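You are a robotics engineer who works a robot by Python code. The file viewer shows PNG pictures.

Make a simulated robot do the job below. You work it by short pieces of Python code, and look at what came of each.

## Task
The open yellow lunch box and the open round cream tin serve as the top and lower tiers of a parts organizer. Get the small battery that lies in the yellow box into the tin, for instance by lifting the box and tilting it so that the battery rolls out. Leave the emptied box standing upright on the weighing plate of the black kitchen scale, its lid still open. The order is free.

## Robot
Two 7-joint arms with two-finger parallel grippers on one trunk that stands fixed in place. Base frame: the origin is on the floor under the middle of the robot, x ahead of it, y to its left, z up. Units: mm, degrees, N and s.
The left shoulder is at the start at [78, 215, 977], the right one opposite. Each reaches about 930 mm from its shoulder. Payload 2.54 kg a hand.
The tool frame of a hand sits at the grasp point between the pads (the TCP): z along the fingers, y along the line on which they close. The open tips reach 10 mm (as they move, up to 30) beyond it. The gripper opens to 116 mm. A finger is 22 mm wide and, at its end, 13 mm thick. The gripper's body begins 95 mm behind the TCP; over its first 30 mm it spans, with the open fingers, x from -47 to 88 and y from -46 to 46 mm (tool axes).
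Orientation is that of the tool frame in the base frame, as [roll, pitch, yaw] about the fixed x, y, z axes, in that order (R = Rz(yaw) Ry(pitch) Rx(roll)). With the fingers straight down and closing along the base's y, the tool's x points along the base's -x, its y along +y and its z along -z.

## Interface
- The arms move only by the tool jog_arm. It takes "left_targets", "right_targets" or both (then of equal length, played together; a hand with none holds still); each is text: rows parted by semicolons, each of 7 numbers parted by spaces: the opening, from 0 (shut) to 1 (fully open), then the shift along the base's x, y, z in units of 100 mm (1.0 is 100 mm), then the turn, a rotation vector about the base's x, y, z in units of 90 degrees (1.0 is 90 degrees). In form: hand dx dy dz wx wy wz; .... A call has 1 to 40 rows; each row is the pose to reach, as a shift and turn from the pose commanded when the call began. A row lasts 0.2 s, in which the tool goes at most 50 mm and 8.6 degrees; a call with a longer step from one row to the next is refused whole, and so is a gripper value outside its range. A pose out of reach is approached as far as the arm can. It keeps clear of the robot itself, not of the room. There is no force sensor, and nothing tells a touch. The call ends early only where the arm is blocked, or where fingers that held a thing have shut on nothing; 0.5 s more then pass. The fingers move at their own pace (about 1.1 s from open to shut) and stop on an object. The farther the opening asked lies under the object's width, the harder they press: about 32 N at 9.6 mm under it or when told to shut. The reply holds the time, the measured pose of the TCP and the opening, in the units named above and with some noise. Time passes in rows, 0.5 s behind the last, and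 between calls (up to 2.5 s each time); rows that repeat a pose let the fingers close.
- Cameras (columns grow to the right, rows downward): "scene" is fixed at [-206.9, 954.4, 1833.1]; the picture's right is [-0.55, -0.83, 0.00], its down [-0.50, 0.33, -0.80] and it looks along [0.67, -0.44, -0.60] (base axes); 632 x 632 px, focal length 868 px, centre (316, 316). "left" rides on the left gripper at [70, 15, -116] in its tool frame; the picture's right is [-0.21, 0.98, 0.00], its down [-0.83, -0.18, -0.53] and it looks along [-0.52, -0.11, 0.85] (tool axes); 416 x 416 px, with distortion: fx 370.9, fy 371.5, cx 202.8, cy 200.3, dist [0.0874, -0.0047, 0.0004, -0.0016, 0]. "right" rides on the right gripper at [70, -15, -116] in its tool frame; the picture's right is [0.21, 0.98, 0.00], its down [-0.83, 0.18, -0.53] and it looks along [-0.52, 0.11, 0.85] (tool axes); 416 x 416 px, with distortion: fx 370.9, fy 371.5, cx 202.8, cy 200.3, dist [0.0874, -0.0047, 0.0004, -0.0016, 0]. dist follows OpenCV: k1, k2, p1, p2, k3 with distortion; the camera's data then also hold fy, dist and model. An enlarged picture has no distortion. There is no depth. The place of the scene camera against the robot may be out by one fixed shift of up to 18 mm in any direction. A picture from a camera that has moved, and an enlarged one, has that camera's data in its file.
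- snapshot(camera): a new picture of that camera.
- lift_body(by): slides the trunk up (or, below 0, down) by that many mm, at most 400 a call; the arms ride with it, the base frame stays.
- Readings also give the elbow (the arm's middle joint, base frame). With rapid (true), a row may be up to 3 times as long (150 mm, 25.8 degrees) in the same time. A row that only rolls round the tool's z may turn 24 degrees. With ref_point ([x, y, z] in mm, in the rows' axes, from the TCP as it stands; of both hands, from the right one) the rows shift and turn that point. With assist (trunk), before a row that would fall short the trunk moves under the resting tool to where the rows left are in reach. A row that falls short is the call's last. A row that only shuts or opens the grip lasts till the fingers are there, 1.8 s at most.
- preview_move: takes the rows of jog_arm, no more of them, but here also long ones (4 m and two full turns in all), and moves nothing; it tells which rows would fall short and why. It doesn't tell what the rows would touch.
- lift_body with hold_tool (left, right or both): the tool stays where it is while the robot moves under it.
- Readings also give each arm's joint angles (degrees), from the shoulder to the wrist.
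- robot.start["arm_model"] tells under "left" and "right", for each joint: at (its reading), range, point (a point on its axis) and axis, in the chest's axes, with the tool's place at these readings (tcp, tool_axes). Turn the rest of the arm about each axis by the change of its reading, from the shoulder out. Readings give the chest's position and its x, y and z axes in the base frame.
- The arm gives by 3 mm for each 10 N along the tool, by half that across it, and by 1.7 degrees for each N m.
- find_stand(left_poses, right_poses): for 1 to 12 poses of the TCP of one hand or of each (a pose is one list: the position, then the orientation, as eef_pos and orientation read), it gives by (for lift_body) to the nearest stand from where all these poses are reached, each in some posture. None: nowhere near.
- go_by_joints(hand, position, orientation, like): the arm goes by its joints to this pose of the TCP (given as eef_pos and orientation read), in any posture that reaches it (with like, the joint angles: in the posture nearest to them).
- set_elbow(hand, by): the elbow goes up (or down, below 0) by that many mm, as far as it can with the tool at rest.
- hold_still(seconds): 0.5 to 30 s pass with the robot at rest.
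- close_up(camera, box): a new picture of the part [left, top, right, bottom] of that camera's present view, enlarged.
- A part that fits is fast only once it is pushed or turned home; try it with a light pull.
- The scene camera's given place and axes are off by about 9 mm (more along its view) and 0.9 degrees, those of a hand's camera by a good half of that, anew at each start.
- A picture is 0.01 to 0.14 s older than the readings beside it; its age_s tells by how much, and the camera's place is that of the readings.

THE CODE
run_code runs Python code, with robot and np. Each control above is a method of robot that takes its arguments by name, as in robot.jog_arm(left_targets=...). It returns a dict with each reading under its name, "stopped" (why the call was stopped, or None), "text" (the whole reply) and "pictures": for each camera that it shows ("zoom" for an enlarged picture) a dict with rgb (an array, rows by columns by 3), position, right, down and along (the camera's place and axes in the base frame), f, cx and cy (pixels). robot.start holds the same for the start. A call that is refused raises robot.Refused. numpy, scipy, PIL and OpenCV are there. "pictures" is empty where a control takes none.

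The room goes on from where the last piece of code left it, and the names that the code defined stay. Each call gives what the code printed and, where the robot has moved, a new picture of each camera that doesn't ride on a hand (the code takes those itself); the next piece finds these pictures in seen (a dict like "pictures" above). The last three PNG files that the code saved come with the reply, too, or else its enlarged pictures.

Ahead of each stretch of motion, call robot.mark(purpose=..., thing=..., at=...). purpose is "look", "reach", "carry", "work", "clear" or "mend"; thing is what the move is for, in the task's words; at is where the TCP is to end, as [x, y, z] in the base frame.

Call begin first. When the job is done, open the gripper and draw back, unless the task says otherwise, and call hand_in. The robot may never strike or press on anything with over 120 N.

Request:
begin()

```text
The code runs in /workdir/runs/start0.
t: 0.0
left_eef_pos: [308.9, 459.9, 1246.9]
left_orientation: [179.9, 0.1, -180.0]
left_finger_gap: 116.3
left_joint angles: [168.3, -5.0, 112.9, 64.0, 14.1, 115.2, 119.6]
left_elbow: [157.3, 202.2, 1319.8]
right_eef_pos: [407.4, 11.3, 1202.4]
right_orientation: [179.9, -0.1, 180.0]
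right_finger_gap: 115.9
right_joint angles: [149.8, 8.9, -99.7, 63.1, -35.0, 115.2, -117.9]
right_elbow: [255.6, -251.3, 1276.7]
trunk travel left (down, up): [-214.0, 75.0]
chest position: [48.4, -0.5, 978.0]
chest axes: [[1.0, 0.0004, 0.0], [-0.0004, 1.0, 0.0], [0.0, 0.0, 1.0]]
at 0 s; pictures: scene
```

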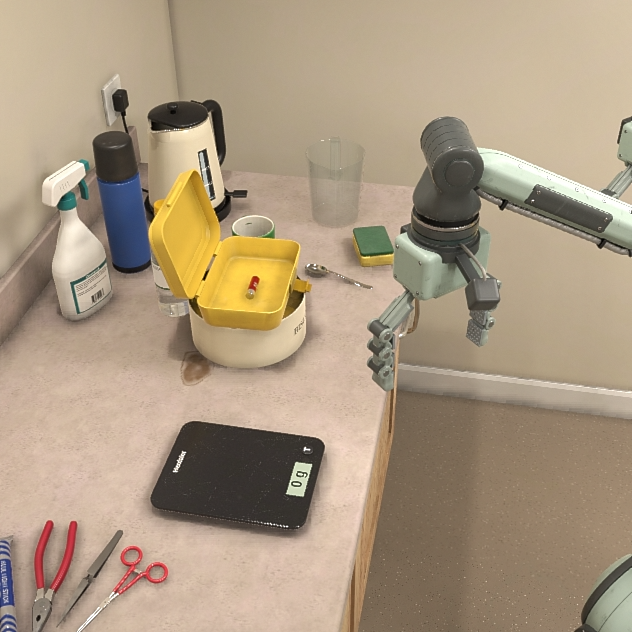

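```python
import numpy as np, cv2
from PIL import Image
print(robot.start.keys())
print(robot.start['text'])
print(robot.start['arm_model'])
p=robot.start['pictures']['scene']
print({k:v for k,v in p.items() if k!='rgb'})
r=robot.close_up(camera='scene',box=[130,150,350,370])
Image.fromarray(r['pictures']['zoom']['rgb']).save('z1.png')
Z1=r['pictures']['zoom']
print({k:v for k,v in Z1.items() if k!='rgb'}, Z1['rgb'].shape)
L0=robot.snapshot(camera='left')['pictures']['left']
R0=robot.snapshot(camera='right')['pictures']['right']
Image.fromarray(L0['rgb']).resize((832,832),Image.LANCZOS).save('l0.png')
Image.fromarray(R0['rgb']).resize((832,832),Image.LANCZOS).save('r0.png')
print({k:v for k,v in L0.items() if k!='rgb'})
print({k:v for k,v in R0.items() if k!='rgb'})
```

```text
dict_keys(['stopped', 'text', 't', 'left_eef_pos', 'left_orientation', 'left_finger_gap', 'left_joint angles', 'left_elbow', 'right_eef_pos', 'right_orientation', 'right_finger_gap', 'right_joint angles', 'right_elbow', 'trunk travel left (down, up)', 'chest position', 'chest axes', 'pictures', 'arm_model'])
t: 0.0
left_eef_pos: [308.9, 459.9, 1246.9]
left_orientation: [179.9, 0.1, -180.0]
left_finger_gap: 116.3
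left_joint angles: [168.3, -5.0, 112.9, 64.0, 14.1, 115.2, 119.6]
left_elbow: [157.3, 202.2, 1319.8]
right_eef_pos: [407.4, 11.3, 1202.4]
right_orientation: [179.9, -0.1, 180.0]
right_finger_gap: 115.9
right_joint angles: [149.8, 8.9, -99.7, 63.1, -35.0, 115.2, -117.9]
right_elbow: [255.6, -251.3, 1276.7]
trunk travel left (down, up): [-214.0, 75.0]
chest position: [48.4, -0.5, 978.0]
chest axes: [[1.0, 0.0004, 0.0], [-0.0004, 1.0, 0.0], [0.0, 0.0, 1.0]]
{'left': {'at': [168.29, -5.04, 112.91, 64.02, 14.11, 115.16, 119.56], 'range': [[-66.0, 170.0], [-23.0, 147.0], [-147.0, 147.0], [2.0, 144.0], [-164.0, 164.0], [-115.0, 115.0], [-172.0, 172.0]], 'point': [[30.0, 150.6, 0.0], [30.0, 215.0, 0.0], [51.2, 205.8, 102.4], [108.8, 202.6, 341.4], [157.4, 278.5, 405.4], [260.6, 460.3, 504.3], [260.6, 460.4, 449.3]], 'axis': [[0.0, -1.0, 0.0], [-0.9792, 0.0, 0.203], [-0.2023, 0.0879, -0.9754], [-0.895, 0.3878, 0.2205], [-0.446, -0.7863, -0.4275], [-0.8698, 0.4934, 0.0001], [-0.0012, -0.0023, 1.0]], 'slides': [False, False, False, False, False, False, False], 'tcp': [260.8, 460.8, 269.3], 'tool_axes': [[-1.0, 0.0, -0.0012], [0.0, 1.0, 0.0023], [0.0012, 0.0023, -1.0]]}, 'right': {'at': [149.76, 8.85, -99.74, 63.14, -34.98, 115.16, -117.86], 'range': [[-66.0, 170.0], [-23.0, 147.0], [-147.0, 147.0], [2.0, 144.0], [-164.0, 164.0], [-115.0, 115.0], [-172.0, 172.0]], 'point': [[30.0, -150.6, 0.0], [30.0, -215.0, 0.0], [82.3, -231.2, 89.6], [208.6, -249.4, 299.7], [261.6, -174.0, 360.9], [359.5, 10.8, 459.5], [359.5, 10.9, 404.5]], 'axis': [[0.0, -1.0, 0.0], [0.8639, 0.0, -0.5036], [0.4976, -0.1539, 0.8536], [-0.8383, 0.1672, 0.5189], [0.4234, 0.7992, 0.4265], [-0.8837, 0.468, 0.0004], [0.0004, 0.0015, -1.0]], 'slides': [False, False, False, False, False, False, False], 'tcp': [359.5, 11.2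, 224.5], 'tool_axes': [[-1.0, 0.0008, -0.0004], [0.0008, 1.0, 0.0015], [0.0004, 0.0015, -1.0]]}}
{'position': array([-206.9,  954.4, 1833.1]), 'right': array([-0.5519, -0.8339,  0.    ]), 'down': array([-0.5027,  0.3327, -0.7979]), 'along': array([ 0.6654, -0.4403, -0.6028]), 'f': 868.2, 'cx': 316.0, 'cy': 316.0, 'age_s': 0.087}
{'position': array([-206.9,  954.4, 1833.1]), 'right': array([-0.5519, -0.8339,  0.    ]), 'down': array([-0.5027,  0.3327, -0.7979]), 'along': array([ 0.6654, -0.4403, -0.6028]), 'f': 2494.1, 'cx': 534.3, 'cy': 476.9, 'age_s': 0.087} (632, 632, 3)
{'position': array([ 238.8,  476.3, 1363.2]), 'right': array([0.2141, 0.9768, 0.002 ]), 'down': array([ 0.8252, -0.182 ,  0.5348]), 'along': array([ 0.5227, -0.1128, -0.845 ]), 'f': 370.9, 'cx': 202.8, 'cy': 200.3, 'fy': 371.5, 'dist': array([ 0.0874, -0.0047,  0.0004, -0.0016,  0.    ]), 'model': 'radial', 'age_s': 0.09}
{'position': array([ 336.8,   -4.8, 1317.5]), 'right': array([-0.2126,  0.9771,  0.0012]), 'down': array([0.8261, 0.1791, 0.5343]), 'along': array([ 0.5219,  0.1147, -0.8453]), 'f': 370.9, 'cx': 202.8, 'cy': 200.3, 'fy': 371.5, 'dist': array([ 0.0874, -0.0047,  0.0004, -0.0016,  0.    ]), 'model': 'radial', 'age_s': 0.096}
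at 0 s; pictures: z1.png, l0.png, r0.png
```

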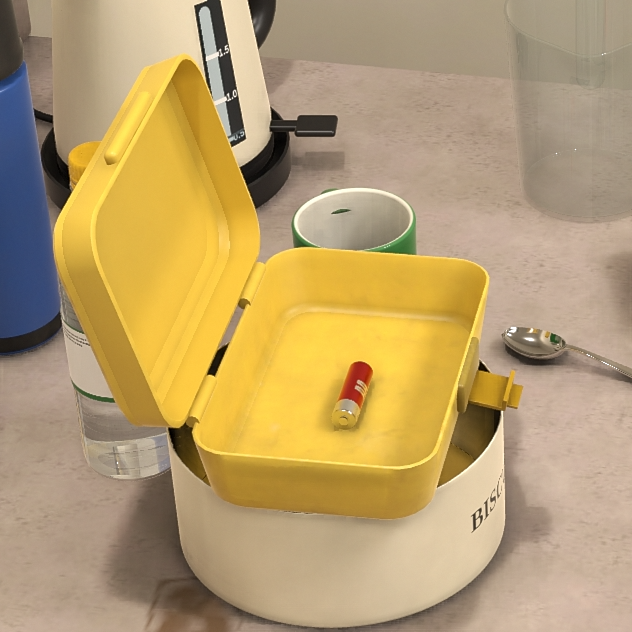

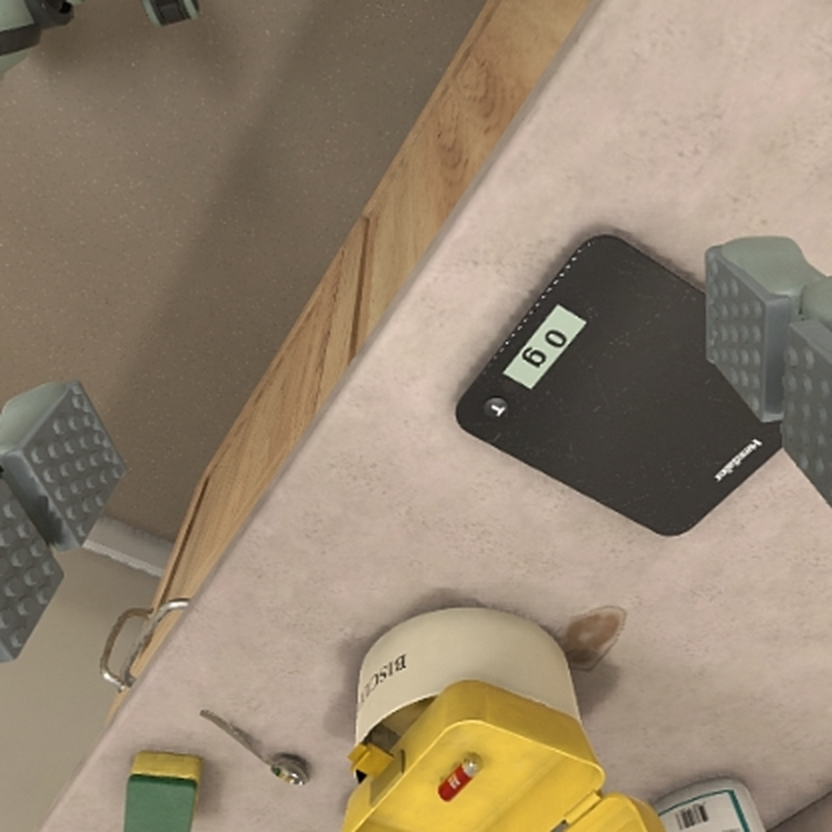

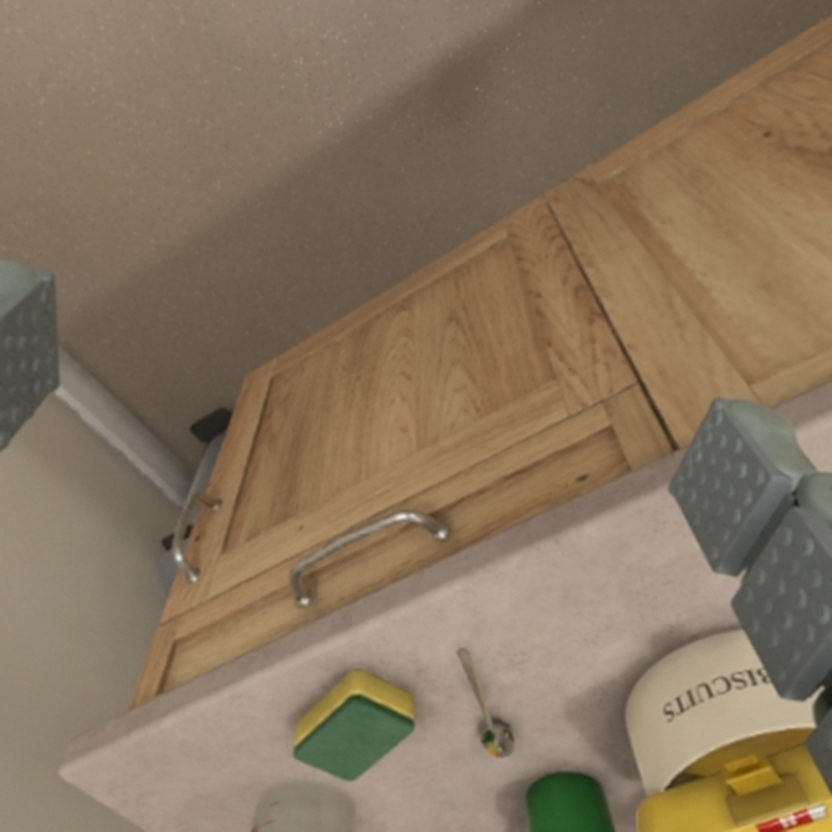

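```python
def ray(p,u,v):
    if 'dist' in p and p.get('dist') is not None:
        K=np.array([[p['f'],0,p['cx']],[0,p.get('fy',p['f']),p['cy']],[0,0,1]])
        x,y=cv2.undistortPoints(np.array([[[u,v]]],float),K,np.array(p['dist']))[0,0]
    else:
        x=(u-p['cx'])/p['f'];y=(v-p['cy'])/p.get('fy',p['f'])
    d=x*np.array(p['right'])+y*np.array(p['down'])+np.array(p['along'])
    return np.array(p['position'],float),d/np.linalg.norm(d)
def onz(p,u,v,z):
    o,d=ray(p,u,v);return o+d*(z-o[2])/d[2]
def tri(*obs):
    A=np.zeros((3,3));b=np.zeros(3);rs=[]
    for p,u,v in obs:
        o,d=ray(p,u,v);M=np.eye(3)-np.outer(d,d);A+=M;b+=M@o;rs.append((o,M))
    X=np.linalg.solve(A,b)
    return X.round(1),[round(float(np.linalg.norm(M@(X-o))),1) for o,M in rs]
def proj(p,X):
    X=np.atleast_2d(X)-p['position']
    c=np.stack([X@p['right'],X@p['down'],X@p['along']],1)
    if p.get('dist') is not None:
        K=np.array([[p['f'],0,p['cx']],[0,p.get('fy',p['f']),p['cy']],[0,0,1]])
        return cv2.projectPoints(c,np.zeros(3),np.zeros(3),K,np.array(p['dist']))[0][:,0]
    return np.stack([c[:,0]/c[:,2]*p['f']+p['cx'],c[:,1]/c[:,2]*p.get('fy',p['f'])+p['cy']],1)
def zoom(cam,box,name):
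    z=robot.close_up(camera=cam,box=box)['pictures']['zoom']
    Image.fromarray(z['rgb']).save(name);return z
S0=robot.start['pictures']['scene']
ZL1=zoom('left',[160,256,320,416],'a.png')
ZR1=zoom('right',[296,296,416,416],'b.png')
ZL2=zoom('left',[215,100,405,290],'c.png')
print(ZL1['rgb'].shape)
```

```text
(416, 416, 3)
at 0 s; pictures: a.png, b.png, c.png
```

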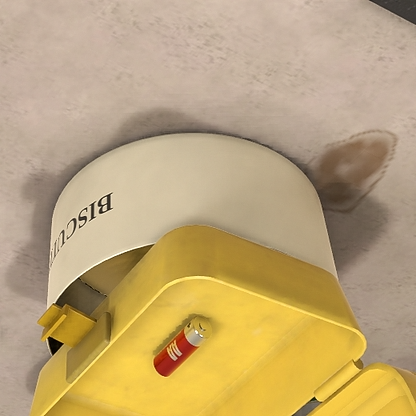

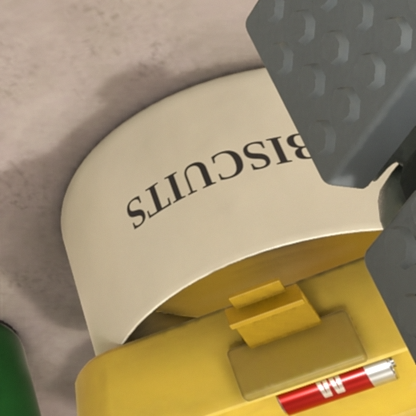

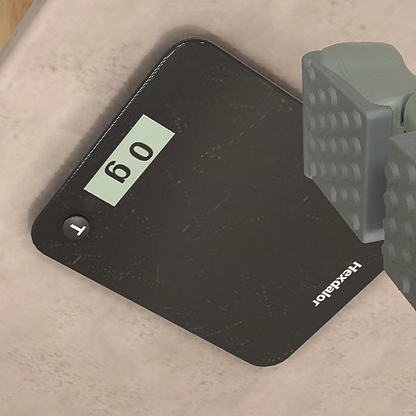

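```python
ZS2=zoom('scene',[140,380,340,580],'a.png')
ZS3=zoom('scene',[185,225,325,365],'b.png')
ZS4=zoom('scene',[120,160,280,320],'c.png')
print('batt + end',tri((Z1,344,419),(ZL1,199,327),(ZR1,394,369)))
print('batt - end',tri((Z1,361,370),(ZL1,163,368),(ZR1,281,405)))
print('batt + end LR',tri((ZL1,199,327),(ZR1,394,369)))
print('spoon tip',tri((S0,372,287),(L0,101,356),(R0,231,325)))
print('spoon tip LR',tri((L0,101,356),(R0,231,325)))
print('spoon bowl',tri((S0,316,270),(L0,145,384.5),(R0,248.5,369)))
print('T',tri((S0,307.5,449.5),(ZL2,77,229)))
```

```text
batt + end (array([ 810.7,  409. , 1003. ]), [2.6, 1.4, 1.7])
batt - end (array([ 849.1,  377. , 1002.5]), [2.3, 0.6, 2.5])
batt + end LR (array([ 808.2,  408.2, 1003.1]), [0.3, 0.3])
spoon tip (array([822.7, 148.6, 908.5]), [5.5, 1.2, 5.1])
spoon tip LR (array([822.1, 149.1, 905.5]), [2.5, 2.5])
spoon bowl (array([923. , 206.4, 912. ]), [4.8, 1.3, 5.0])
T (array([530.7, 479.4, 928.5]), [1.9, 1.9])
at 0 s; pictures: a.png, b.png, c.png
```

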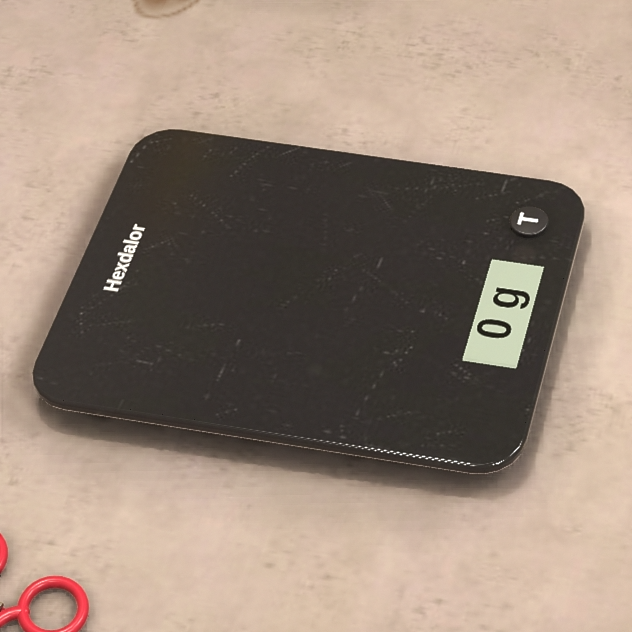

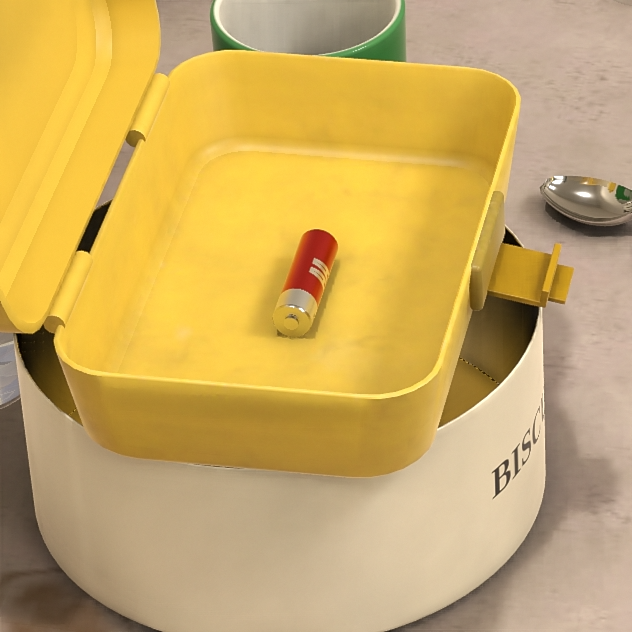

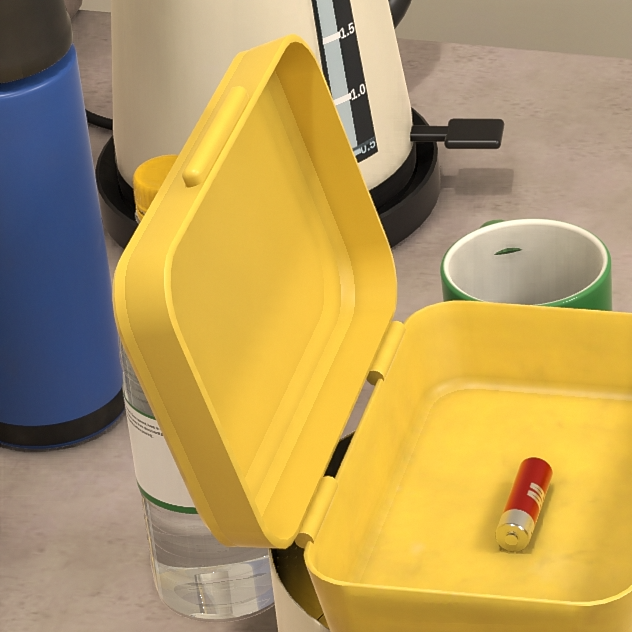

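```python
print('disp')
for a,b in [((493,260),(114,207)),((544,266),(84,189)),((516,368),(144,114)),((462,361),(175,133))]:
    print(tri((ZS2,*a),(ZL2,*b)))
print('H',tri((ZS2,112,289),(ZL2,355,266)),'r',tri((ZS2,137,226),(ZL2,315,304)))
print('T',tri((ZS2,529,219),(ZL2,77,230)))
print('hinge near end',tri((ZS3,54,324),(ZL1,359,364)))
print('latch',tri((ZS3,573,267),(ZL1,39,321),(ZR1,229,299)),tri((ZS3,566,296),(ZL1,53,304),(ZR1,280,280)))
for z in (1035,1040,1045):
    print(z)
    for uv in [(85,370),(230,384),(385,396),(440,360),(470,290),(518,110),(480,68),(340,60),(210,51),(170,80),(55,345)]:
        print(uv,onz(ZS3,*uv,z).round(0))
    for uv in [(205,275),(280,301),(345,327),(365,345),(160,290),(130,330),(45,405)]:
        print('L',uv,onz(ZL1,*uv,z).round(0))
print('counter edge',onz(S0,349,630,905),onz(S0,388,400,905),onz(L0,298,0,905),onz(L0,21,415,905))
print('scale',[onz(ZS2,*uv,926).round(0) for uv in [(145,124),(592,182),(515,472),(22,398)]])
print('scale',[onz(ZL2,*uv,926).round(0) for uv in [(188,30),(22,247),(270,375)]])
```

```text
disp
(array([521.8, 504.7, 924.8]), [1.9, 1.9])
(array([504.3, 488.4, 926.5]), [2.4, 2.4])
(array([461.9, 530.3, 925.7]), [2.5, 2.5])
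(array([479. , 547.2, 924.3]), [2.5, 2.5])
H (array([602.5, 654.7, 923.1]), [1.4, 1.4]) r (array([629.3, 628.7, 924.1]), [2.0, 2.0])
T (array([531.4, 479.3, 928.4]), [1.8, 1.8])
hinge near end (array([ 818. ,  500.4, 1034.7]), [1.0, 1.0])
latch (array([ 772.2,  313.9, 1009.9]), [4.1, 1.0, 3.3]) (array([ 755.7,  327.2, 1011. ]), [4.8, 1.0, 3.9])
1035
(85, 370) [ 789.  503. 1035.]
(230, 384) [ 755.  466. 1035.]
(385, 396) [ 720.  425. 1035.]
(440, 360) [ 727.  399. 1035.]
(470, 290) [ 757.  368. 1035.]
(518, 110) [ 846.  291. 1035.]
(480, 68) [ 879.  287. 1035.]
(340, 60) [ 913.  329. 1035.]
(210, 51) [ 946.  367. 1035.]
(170, 80) [ 937.  390. 1035.]
(55, 345) [ 808.  505. 1035.]
L (205, 275) [ 712.  425. 1035.]
L (280, 301) [ 744.  463. 1035.]
L (345, 327) [ 777.  496. 1035.]
L (365, 345) [ 797.  506. 1035.]
L (160, 290) [ 719.  399. 1035.]
L (130, 330) [ 753.  375. 1035.]
L (45, 405) [ 818.  308. 1035.]
1040
(85, 370) [ 783.  506. 1040.]
(230, 384) [ 749.  469. 1040.]
(385, 396) [ 714.  429. 1040.]
(440, 360) [ 721.  402. 1040.]
(470, 290) [ 750.  372. 1040.]
(518, 110) [ 839.  295. 1040.]
(480, 68) [ 872.  291. 1040.]
(340, 60) [ 906.  333. 1040.]
(210, 51) [ 939.  371. 1040.]
(170, 80) [ 929.  393. 1040.]
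(55, 345) [ 801.  508. 1040.]
L (205, 275) [ 704.  426. 1040.]
L (280, 301) [ 736.  463. 1040.]
L (345, 327) [ 768.  496. 1040.]
L (365, 345) [ 788.  505. 1040.]
L (160, 290) [ 712.  400. 1040.]
L (130, 330) [ 745.  377. 1040.]
L (45, 405) [ 809.  310. 1040.]
1045
(85, 370) [ 777.  509. 1045.]
(230, 384) [ 743.  472. 1045.]
(385, 396) [ 708.  432. 1045.]
(440, 360) [ 715.  406. 1045.]
(470, 290) [ 744.  375. 1045.]
(518, 110) [ 833.  299. 1045.]
(480, 68) [ 865.  295. 1045.]
(340, 60) [ 899.  337. 1045.]
(210, 51) [ 932.  374. 1045.]
(170, 80) [ 922.  397. 1045.]
(55, 345) [ 795.  511. 1045.]
L (205, 275) [ 697.  427. 1045.]
L (280, 301) [ 729.  463. 1045.]
L (345, 327) [ 760.  495. 1045.]
L (365, 345) [ 780.  505. 1045.]
L (160, 290) [ 705.  401. 1045.]
L (130, 330) [ 737.  378. 1045.]
L (45, 405) [ 800.  313. 1045.]
counter edge [274.77197975 588.2415966  905.        ] [572.42425257 303.00032057 905.        ] [297.14967135 568.80765785 905.        ] [969.50507776 -81.23529971 905.        ]
scale [array([688., 596., 926.]), array([539., 441., 926.]), array([418., 562., 926.]), array([567., 715., 926.])]
scale [array([414., 558., 926.]), array([536., 442., 926.]), array([684., 596., 926.])]
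at 0 s; pictures: none, as the robot has not moved
```

```python
from scipy.optimize import least_squares
from scipy.spatial.transform import Rotation as Rot, Slerp
def rrect_sd(P,c,ang,L,W,r):
    u=np.array([np.cos(ang),np.sin(ang)]);v=np.array([-u[1],u[0]])
    q=np.abs(np.array([(P[:2]-c)@u,(P[:2]-c)@v]))-np.array([L/2-r,W/2-r])
    return np.linalg.norm(np.maximum(q,0))+min(max(q),0)-r
def rrect(c,ang,L,W,r,z,n=10):
    u=np.array([np.cos(ang),np.sin(ang)]);v=np.array([-u[1],u[0]]);pts=[]
    for k,(a,b) in enumerate([(1,1),(-1,1),(-1,-1),(1,-1)]):
        for t in np.linspace(k*np.pi/2,(k+1)*np.pi/2,n):
            pts.append(np.r_[c+u*(a*(L/2-r)+r*np.cos(t))+v*(b*(W/2-r)+r*np.sin(t)),z])
    return np.array(pts+[pts[0]])
def circ(c,r,z): 
    t=np.linspace(0,2*np.pi,90);return np.stack([c[0]+r*np.cos(t),c[1]+r*np.sin(t),0*t+z],1)
def overlay(p,curves,name,s=2):
    im=cv2.resize(np.ascontiguousarray(p['rgb']),None,fx=s,fy=s,interpolation=cv2.INTER_CUBIC)
    cols=[(255,0,0),(0,0,255),(0,200,0),(255,0,255),(0,255,255)]
    for i,c in enumerate(curves):
        uv=(proj(p,c)+0.5)*s-0.5
        cv2.polylines(im,[np.round(uv*16).astype(np.int32)],False,cols[i%5],1,cv2.LINE_AA,4)
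    Image.fromarray(im).save(name)
obs=[(ZS3,uv) for uv in [(85,373),(230,386),(385,398),(425,385),(442,360),(462,300),(519,110),(515,85),(480,67),(340,58),(215,50),(182,62),(165,88),(110,215),(54,345),(62,362)]]
obs+=[(ZL1,uv) for uv in [(205,273),(280,299),(345,325),(366,343),(180,275),(158,290),(130,328),(45,440)][:7]]
def res(x): return [rrect_sd(onz(p,*uv,x[6]),x[:2],x[2],x[3],x[4],x[5]) for p,uv in obs]
s=least_squares(res,[828,397,np.radians(-42),205,133,22,1035]);bx=s.x
print(bx.round(1),np.degrees(bx[2]),np.round(s.fun,1))
# tin
top=[(ZS3,uv) for uv in [(20,360),(45,398),(80,424),(440,428),(490,395),(525,355),(541,312),(520,242),(507,228),(100,207)]]+[(ZL1,uv) for uv in [(52,303),(85,272),(120,254),(155,244)]]+[(ZR1,uv) for uv in [(127,342),(160,305),(230,263),(300,240),(375,229)]]
bot=[(ZS3,uv) for uv in [(42,545),(80,595),(150,630),(400,625),(480,592),(535,535)]]+[(ZL1,uv) for uv in [(60,195),(110,151),(190,132),(260,144),(310,182)]]+[(ZR1,uv) for uv in [(63,205),(100,145),(180,92),(260,68)]]
def res2(x): return [np.linalg.norm(onz(p,*uv,x[3])[:2]-x[:2])-x[2] for p,uv in top]+[np.linalg.norm(onz(p,*uv,x[4])[:2]-x[:2])-x[2] for p,uv in bot]
s=least_squares(res2,[820,395,90,993,905]);tn=s.x;print(tn.round(1),np.round(s.fun,1))
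cur=[rrect(bx[:2],*bx[2:]),circ(tn[:2],tn[2],tn[3]),circ(tn[:2],tn[2],tn[4])]
overlay(Z1,cur,'a.png',1.5);overlay(ZL1,cur,'b.png')
ZG=zoom('scene',[345,200,545,400],'c.png')
print('bottle',onz(Z1,122,455,905),'spray',onz(S0,86,305,905),'thermos',onz(S0,132,262,905),'mug top',onz(Z1,355,218,995))
```

```text
[ 8.367e+02  3.917e+02 -7.000e-01  2.175e+02  1.353e+02  2.090e+01
  1.030e+03] -41.724981864107825 [-2.6 -3.6 -3.8 -2.4 -0.6  0.2  0.6 -0.6  0.9 -0.5 -0.  -0.   0.2  0.3
  0.5 -0.9  4.   3.3  1.2  0.9  3.6  1.9 -2.4]
[841.8 399.1  97.6 987.  902.6] [-0.1 -0.6 -1.7 -3.4 -3.1 -2.2 -0.7  1.8  2.1  3.1  0.  -1.1 -0.4  0.3
 -3.5 -0.8  2.5  4.6  6.2 -0.3 -0.6 -2.8 -5.7 -1.5  0.5 -1.4 -0.8  1.5
  2.4  2.4 -3.3 -1.5  2.5  5.5]
bottle [978.62635882 478.71000345 905.        ] spray [1073.97679767  604.25967307  905.        ] thermos [1158.1936551   477.47104332  905.        ] mug top [1013.65810527  285.68021999  995.        ]
at 0 s; pictures: a.png, b.png, c.png
```

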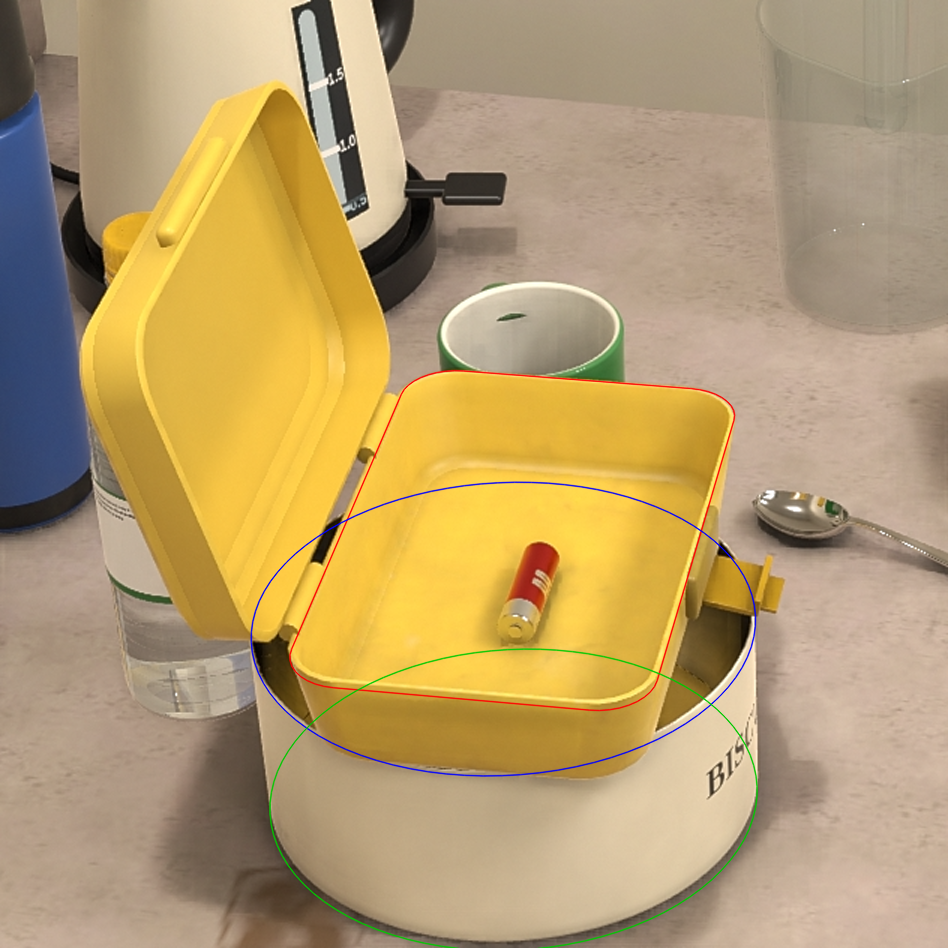

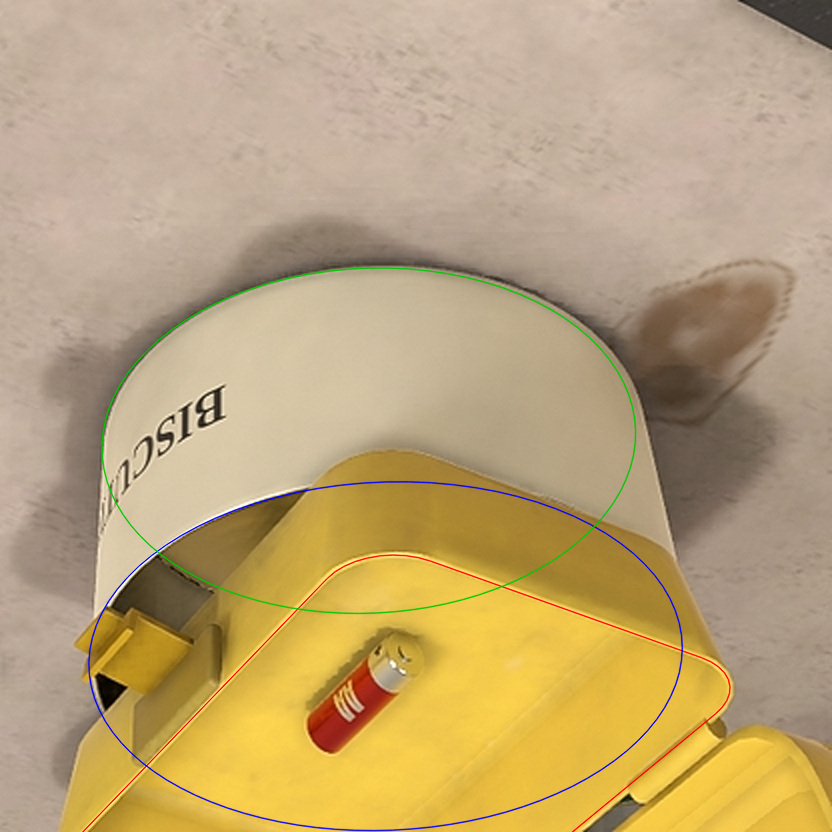

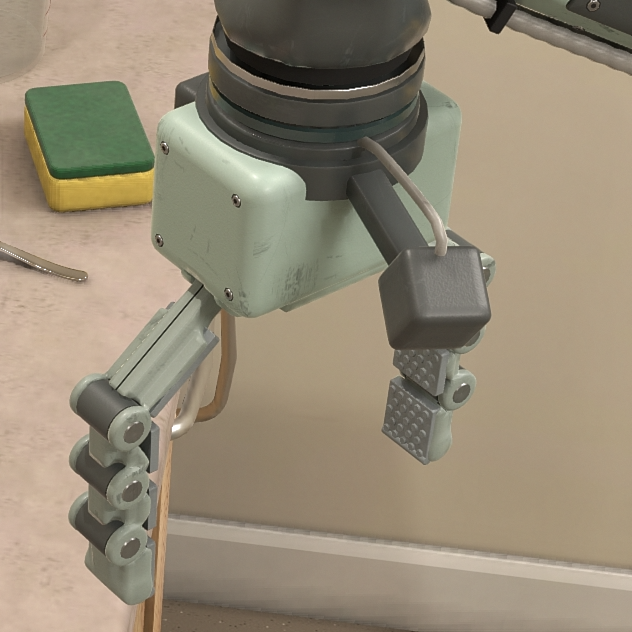

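```python
ZF1=zoom('left',[0,180,104,284],'a.png')
ZF2=zoom('left',[312,110,416,214],'b.png')
ZF3=zoom('scene',[360,280,500,420],'c.png')
def Rm(o): return Rot.from_euler('xyz',o,degrees=True).as_matrix()
T0=np.array(robot.start['left_eef_pos']);R0m=Rm(robot.start['left_orientation'])
def padc(T,R,g,zt=10,l=22): return [T+np.array([[-11,s*g/2,zt],[11,s*g/2,zt],[11,s*g/2,zt-l],[-11,s*g/2,zt-l],[-11,s*g/2,zt]])@R.T for s in (1,-1)]
c=padc(T0,R0m,116)
overlay(ZF1,c,'a.png');overlay(ZF2,c,'b.png');overlay(ZF3,c,'c.png',1.5)
```

```text
at 0 s; pictures: a.png, b.png, c.png
```

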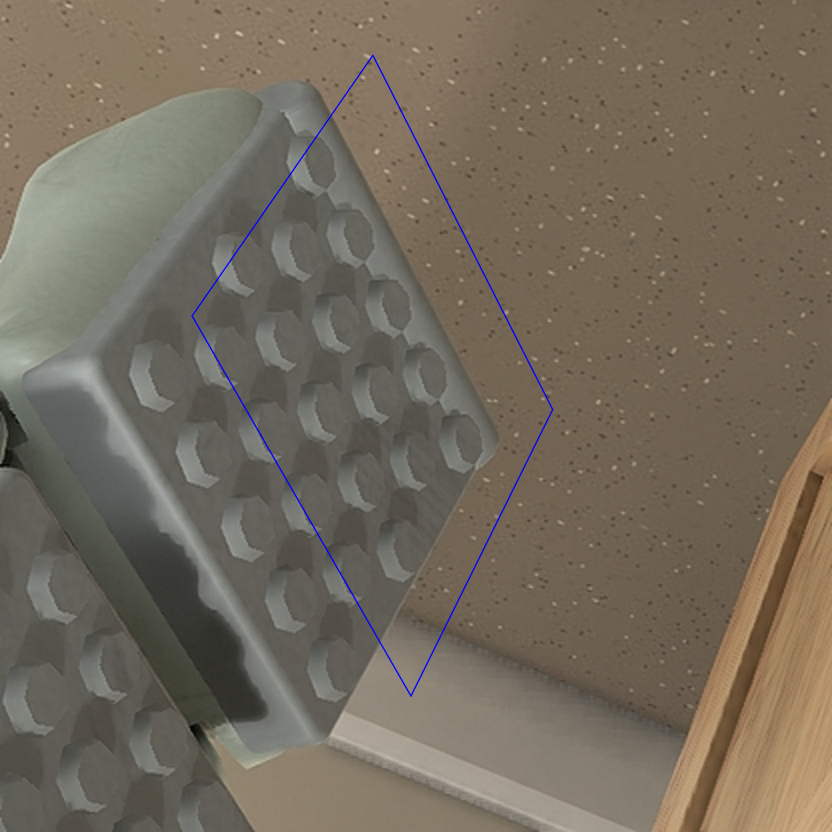

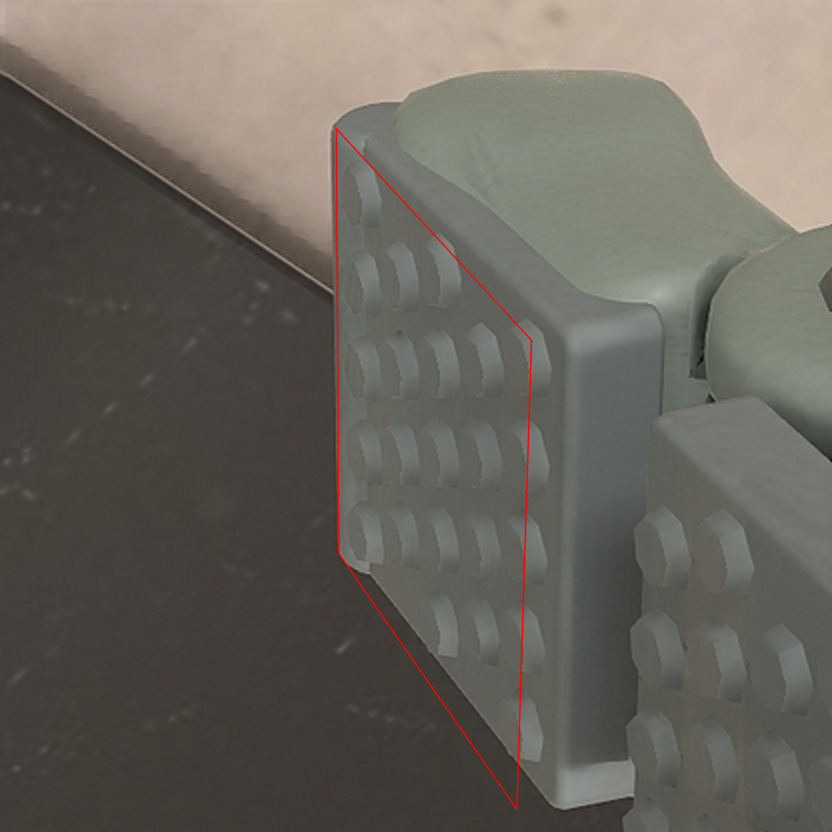

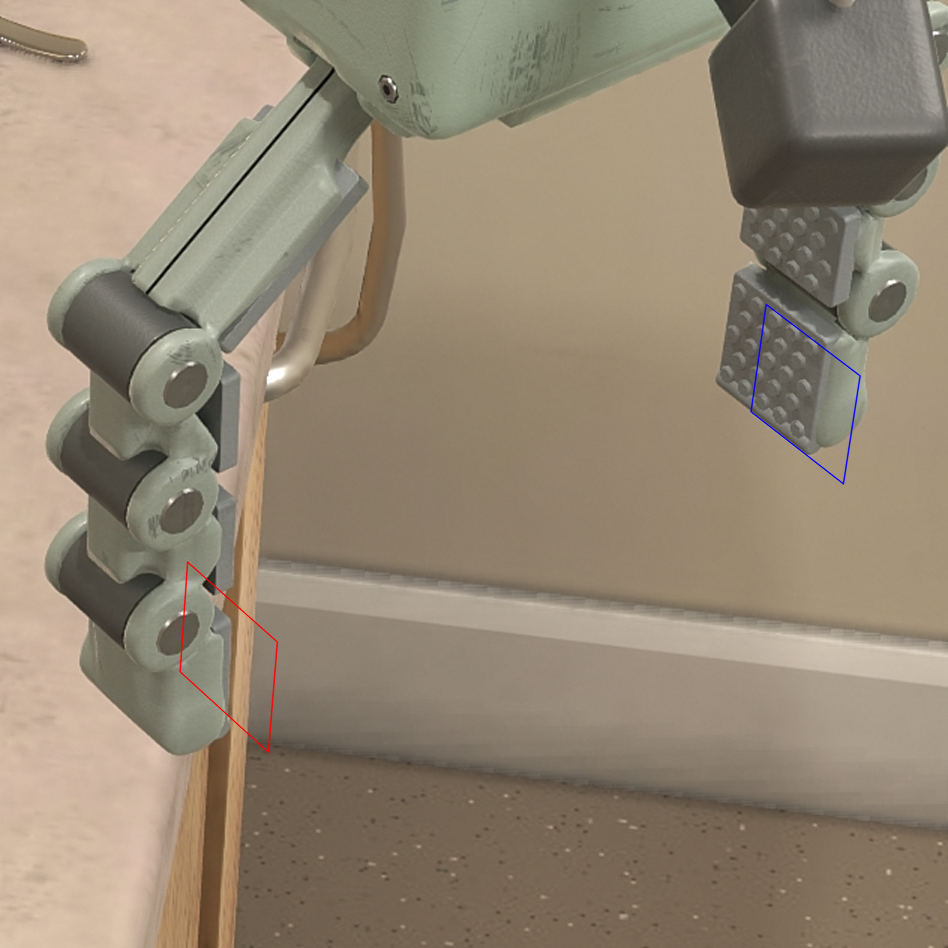

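```python
from scipy.interpolate import CubicSpline, PchipInterpolator
def toolR(az,tilt,lean=0):
    # fingers point down and toward azimuth az by tilt; camera (tool x) on the side away from az
    a=np.radians(az);t=np.radians(tilt);v=np.array([np.cos(a),np.sin(a),0]);Z=np.array([0,0,1.])
    z=np.sin(t)*v-np.cos(t)*Z;x=-np.cos(t)*v-np.sin(t)*Z
    R=np.stack([x,np.cross(z,x),z],1)
    return Rot.from_rotvec(v*np.radians(lean)).as_matrix()@R
def eul(R): return Rot.from_matrix(R).as_euler('xyz',degrees=True)
def pose(p,R): return [float(a) for a in list(p)+list(eul(R))]
cmd=dict(p=T0.copy(),R=R0m.copy(),g=1.0)
def path(wps,vmax=38,wmax=7.0,nmin=3,start=None):
    st=start or cmd
    P=[st['p']]+[np.array(w[0],float) for w in wps]
    Rs=[st['R']]+[w[1] for w in wps];G=[st['g']]+[w[2] for w in wps]
    W=[Rot.from_matrix(R@st['R'].T).as_rotvec(degrees=True) for R in Rs]
    d=[max(np.linalg.norm(P[i+1]-P[i])/vmax,np.linalg.norm(W[i+1]-W[i])/wmax,0.3) for i in range(len(wps))]
    s=np.r_[0,np.cumsum(d)]
    f=PchipInterpolator(s,np.c_[G,np.array(P)-st['p'],W])
    n=max(nmin,int(np.ceil(s[-1]))+1)
    while True:
        k=min(3,n//2);w=np.ones(n)
        for i in range(k): w[i]=w[-1-i]=(i+1)/(k+1)
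        rows=f(np.cumsum(w)/w.sum()*s[-1]);D=np.diff(np.r_[[f(0)],rows],axis=0)
        if np.linalg.norm(D[:,1:4],axis=1).max()<min(49,vmax*1.25) and np.linalg.norm(D[:,4:],axis=1).max()<min(8.4,wmax*1.2): break
        n+=1
    return rows
def txt(rows): return '; '.join('%.3f %.4f %.4f %.4f %.5f %.5f %.5f'%(np.clip(r[0],0,1),*(r[1:4]/100),*(r[4:]/90)) for r in rows)
def go(rows):
    global last
    r=robot.jog_arm(left_targets=txt(rows));last=r
    e=rows[-1];cmd['p']=cmd['p']+e[1:4];cmd['R']=Rot.from_rotvec(e[4:],degrees=True).as_matrix()@cmd['R'];cmd['g']=float(e[0])
    print('stopped',r['stopped'],'t',r['t'],'pos',r['left_eef_pos'],r['left_orientation'],'gap',r['left_finger_gap'],'q',r['left_joint angles'],'elbow',r['left_elbow'],'chest',r['chest position'])
    print('cmd',cmd['p'].round(1),eul(cmd['R']).round(1))
    if r['stopped']: print(r['text'])
    return r
az=48.3
U=np.array([np.sin(np.radians(az)),-np.cos(np.radians(az)),0]);V=np.array([np.cos(np.radians(az)),np.sin(np.radians(az)),0]);Zv=np.array([0,0,1.])
wall=np.array([752,466,1034.])
for tilt in (25,30,35):
    Rg=toolR(az,tilt);g=wall+17*V
    print(tilt,robot.find_stand(left_poses=[pose(g-65*Rg[:,2],Rg),pose(g,Rg),pose(g+25*Zv,Rg),pose(g+[-262,195,-68],Rg)])['text'])
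for tilt in (20,25,30,35):
    Rt=toolR(14,tilt)
    print('tin',tilt,robot.find_stand(left_poses=[pose([805,392,940],Rt),pose([775,386,1040],Rt)])['text'])
Rg=toolR(az,30)
rows=path([(g-65*Rg[:,2],Rg,0.4)]);print(len(rows));print(robot.preview_move(left_targets=txt(rows))['text'])
```

```text
25 by: None
30 by: None
35 by: None
tin 20 by: None
tin 25 by: None
tin 30 by: 0.0
tin 35 by: 0.0
14
left hand would fall short: row 11, 12, 13, 14 (row 11: joint 7 at its end (1 is at the shoulder); short by 20.0 mm and 2.0 degrees; another posture of the arm reaches the last pose; with assist the robot looks for a place from which the rows are in reach)
at 0 s; pictures: scene
```

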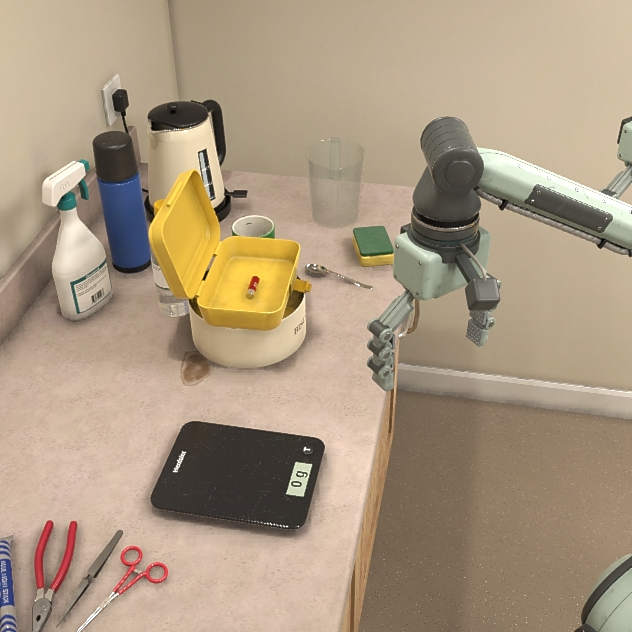

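```python
def toolR(az,tilt,lean=0,spin=0):
    a=np.radians(az);t=np.radians(tilt);v=np.array([np.cos(a),np.sin(a),0]);Z=np.array([0,0,1.])
    z=np.sin(t)*v-np.cos(t)*Z;x=np.cos(t)*v+np.sin(t)*Z
    R=np.stack([x,np.cross(z,x),z],1)
    return Rot.from_rotvec(v*np.radians(lean)).as_matrix()@R@Rot.from_euler('z',spin,degrees=True).as_matrix()
AM=robot.start['arm_model']['left']
def fk(q,chest=np.array([48.4,-0.5,978.])):
    R=np.eye(3);t=np.zeros(3);pts=[]
    for i in range(7):
        p=np.array(AM['point'][i]);a=np.array(AM['axis'][i]);a/=np.linalg.norm(a)
        pts.append(R@p+t+chest)
        Ri=Rot.from_rotvec(a*np.radians(q[i]-AM['at'][i])).as_matrix()
        t=R@(p-Ri@p)+t;R=R@Ri
    return R@np.array(AM['tcp'])+t+chest,R@np.array(AM['tool_axes']).T,np.array(pts)
for q4 in (2,15,30,45):
    q=list(AM['at']);q[3]=q4;pts=fk(q)[2];print(q4,np.linalg.norm(pts[5]-pts[1]))
def wd(p,R,zs=978): return round(np.linalg.norm(np.array(p)-235*R[:,2]-[78.4,214.5,zs]))
for tilt in (25,30,35,40):
    Rg=toolR(az,tilt);g=wall+17*V
    ps=[g-65*Rg[:,2],g,g+25*Zv,g+[-262,195,-68]]
    print(tilt,[(robot.find_stand(left_poses=[pose(p,Rg)])['text'],wd(p,Rg),wd(p,Rg,1050)) for p in ps])
for tilt in (20,25,30,35):
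    Rt=toolR(14,tilt)
    print('tin',tilt,[(robot.find_stand(left_poses=[pose(p,Rt)])['text'],wd(p,Rt),wd(p,Rt,1050)) for p in ([805,392,940],[775,386,1040])])
Rg=toolR(az,35)
rows=path([(g-65*Rg[:,2],Rg,0.4)]);print(len(rows));print(robot.preview_move(left_targets=txt(rows))['text'])
```

```text
2 690.59848464723
15 689.3324411266475
30 676.8684740459034
45 652.8257616260273
25 [('by: None', 705, 674), ('by: None', 701, 677), ('by: None', 711, 684), ('by: 0.0', 562, 541)]
30 [('by: None', 682, 652), ('by: None', 683, 659), ('by: None', 693, 667), ('by: 0.0', 542, 521)]
35 [('by: None', 659, 630), ('by: None', 665, 642), ('by: None', 675, 649), ('by: 0.0', 522, 501)]
40 [('by: 0.0', 637, 608), ('by: 0.0', 648, 626), ('by: None', 658, 633), ('by: 0.0', 502, 483)]
tin 20 [('by: None', 692, 677), ('by: None', 697, 671)]
tin 25 [('by: None', 672, 657), ('by: None', 676, 651)]
tin 30 [('by: 0.0', 652, 637), ('by: 0.0', 656, 630)]
tin 35 [('by: 0.0', 632, 619), ('by: 0.0', 636, 611)]
21
every row is in reach
at 0 s; pictures: scene
```

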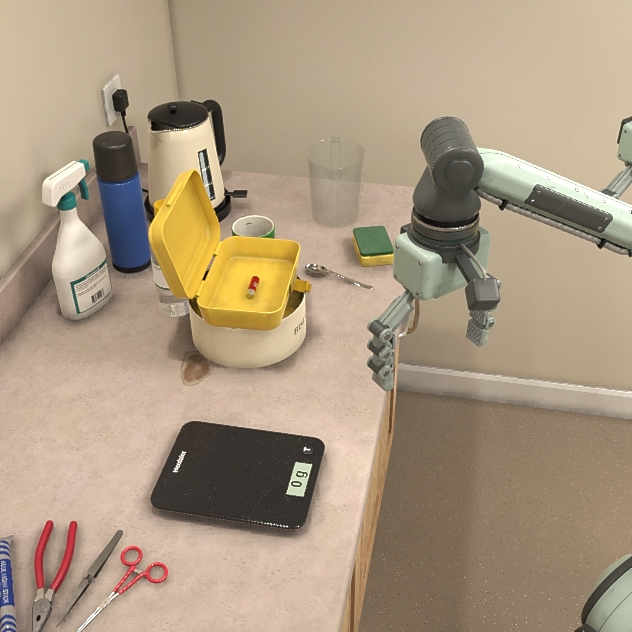

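```python
def prev(wps):
    rows=[np.r_[w[2],np.array(w[0])-cmd['p'],Rot.from_matrix(w[1]@cmd['R'].T).as_rotvec(degrees=True)] for w in wps]
    return robot.preview_move(left_targets=txt(rows))['text']
for tilt in (30,35,38):
    Rg=toolR(az,tilt);g=wall+15*V
    print(tilt,prev([(g-65*Rg[:,2],Rg,.4),(g,Rg,.4),(g+25*Zv-10*V,Rg,0),(g+[-262,195,10],Rg,0),(g+[-262,195,-68],Rg,0),(g+[-262,195,0],Rg,0.3),
      ([566,592,1020],toolR(-42,0),.3),([566,592,955],toolR(-42,0),.3),([566,592,1040],toolR(-42,0),.3),([780,395,1045],toolR(14,28),0),([810,392,940],toolR(14,28),0)]))
```

```text
30 left hand would fall short: row 7, 8, 9, 10 (row 7: joint 6, 7 at its end (1 is at the shoulder); short by 35.0 mm and 90.0 degrees; another posture of the arm reaches the last pose; with assist the robot looks for a place from which the rows are in reach)
35 left hand would fall short: row 7, 8, 9, 10 (row 7: joint 6, 7 at its end (1 is at the shoulder); short by 35.0 mm and 91.0 degrees; another posture of the arm reaches the last pose; with assist the robot looks for a place from which the rows are in reach)
38 left hand would fall short: row 7, 8, 9, 10 (row 7: joint 6, 7 at its end (1 is at the shoulder); short by 35.0 mm and 92.0 degrees; another posture of the arm reaches the last pose; with assist the robot looks for a place from which the rows are in reach)
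at 0 s; pictures: scene
```

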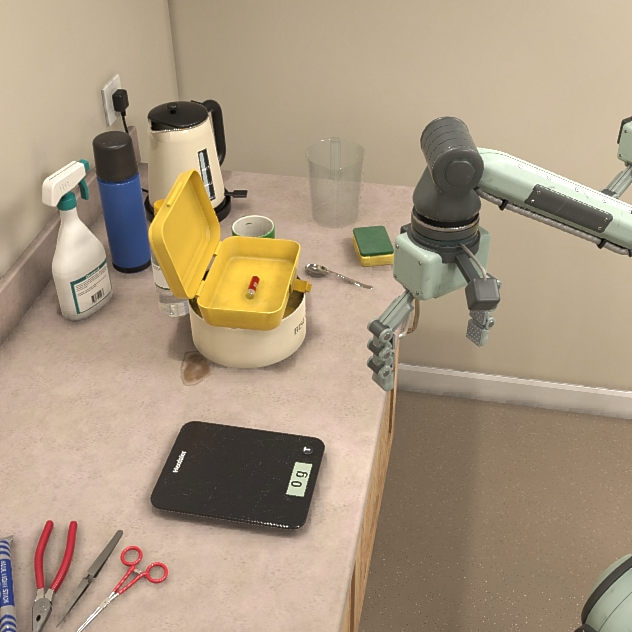

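```python
Rg=toolR(az,35);g=wall+15*V
pre=g-70*Rg[:,2]
rows=path([(pre,Rg,0.38)])
robot.mark(purpose='reach',thing='yellow lunch box',at=[float(a) for a in g])
go(rows)
def snap(name,cam='left'):
    p=robot.snapshot(camera=cam)['pictures'][cam]
    Image.fromarray(p['rgb']).resize((832,832),Image.LANCZOS).save(name);return p
L1=snap('a.png');T1=np.array(last['left_eef_pos']);R1m=Rm(last['left_orientation'])
overlay(L1,cur+padc(T1,R1m,last['left_finger_gap'],28,24),'a.png')
ZS5=zoom('scene',[170,200,330,360],'b.png')
```

```text
stopped None t 4.7 pos [735.0, 448.2, 1091.8] [-179.9, -35.2, 48.3] gap 44.7 q [130.5, -5.1, 125.7, 41.8, 29.9, 69.4, 20.3] elbow [351.1, 200.2, 1195.5] chest [48.3, -0.5, 977.5]
cmd [ 735.3  447.2 1091.3] [180.  -35.   48.3]
at 5 s; pictures: scene, a.png, b.png
```

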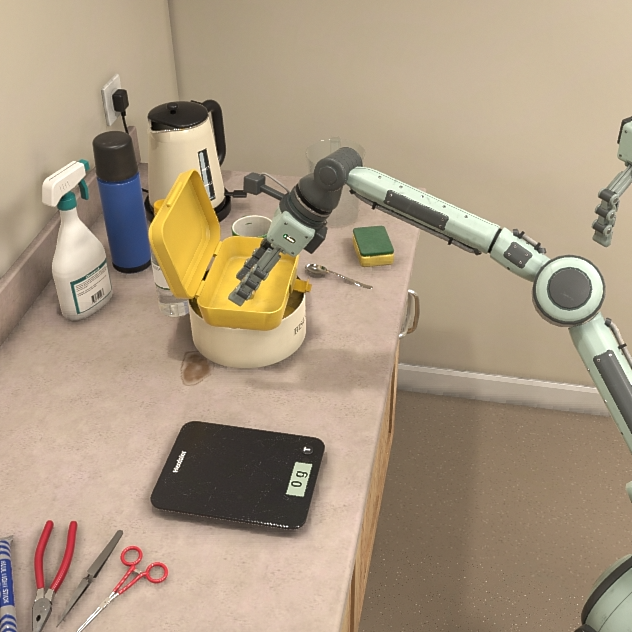

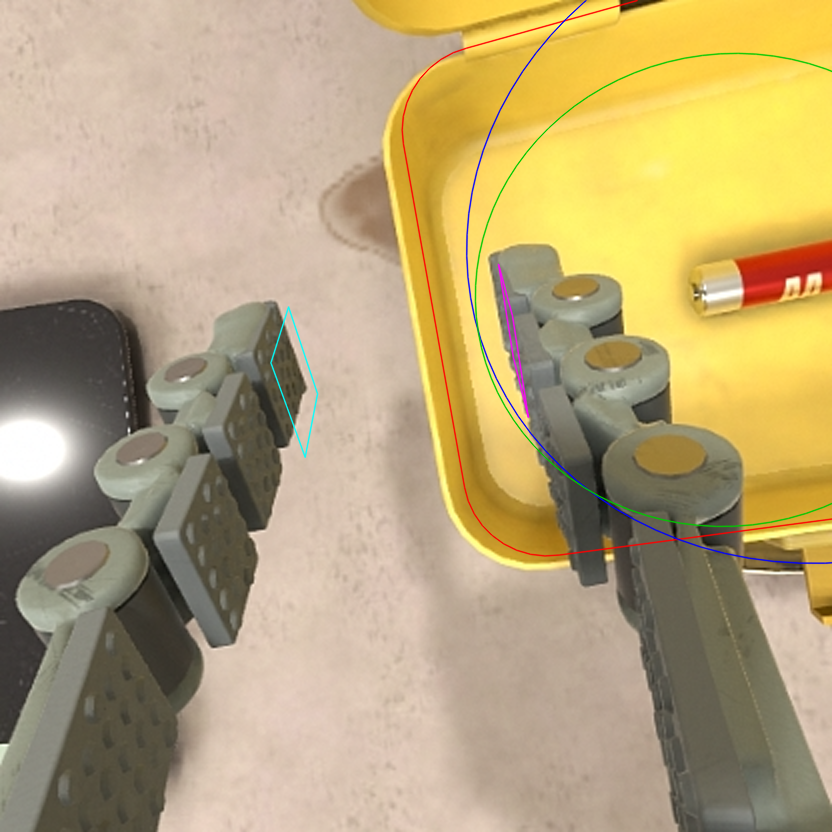

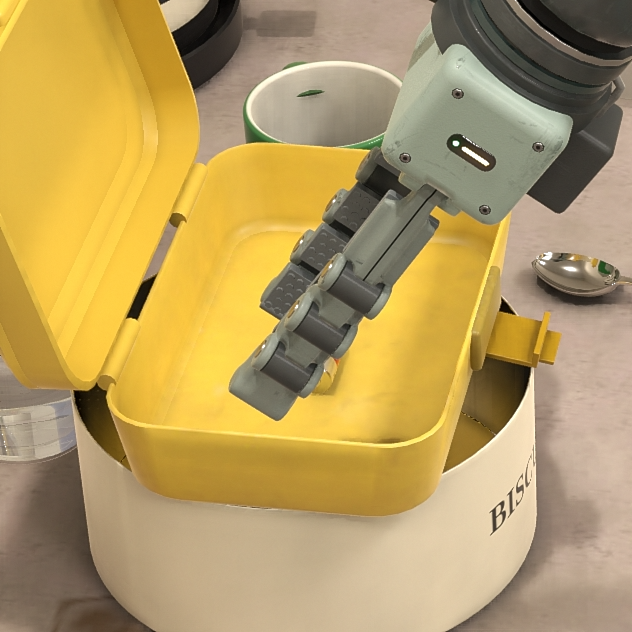

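```python
ZL3=zoom('left',[170,0,330,160],'a.png')
ZL4=zoom('left',[180,140,340,300],'b.png')
ZL5=zoom('left',[90,100,290,300],'c.png')
print(tri((Z1,344,419),(ZL1,201,327),(ZR1,397,368),(L1,346,145)))
print(tri((ZL1,201,327),(L1,346,145)))
print(tri((ZS3,54,324),(ZL1,359,364),(L1,232,22)),tri((ZL1,359,364),(L1,232,22)))
```

```text
(array([ 808.7,  410.7, 1003.9]), [3.2, 1.3, 1.9, 2.4])
(array([ 807.2,  411.2, 1004.3]), [1.6, 1.6])
(array([ 815.3,  500.4, 1035.9]), [1.7, 0.7, 1.3]) (array([ 814.7,  500.2, 1035.3]), [0.5, 0.5])
at 5 s; pictures: a.png, b.png, c.png
```

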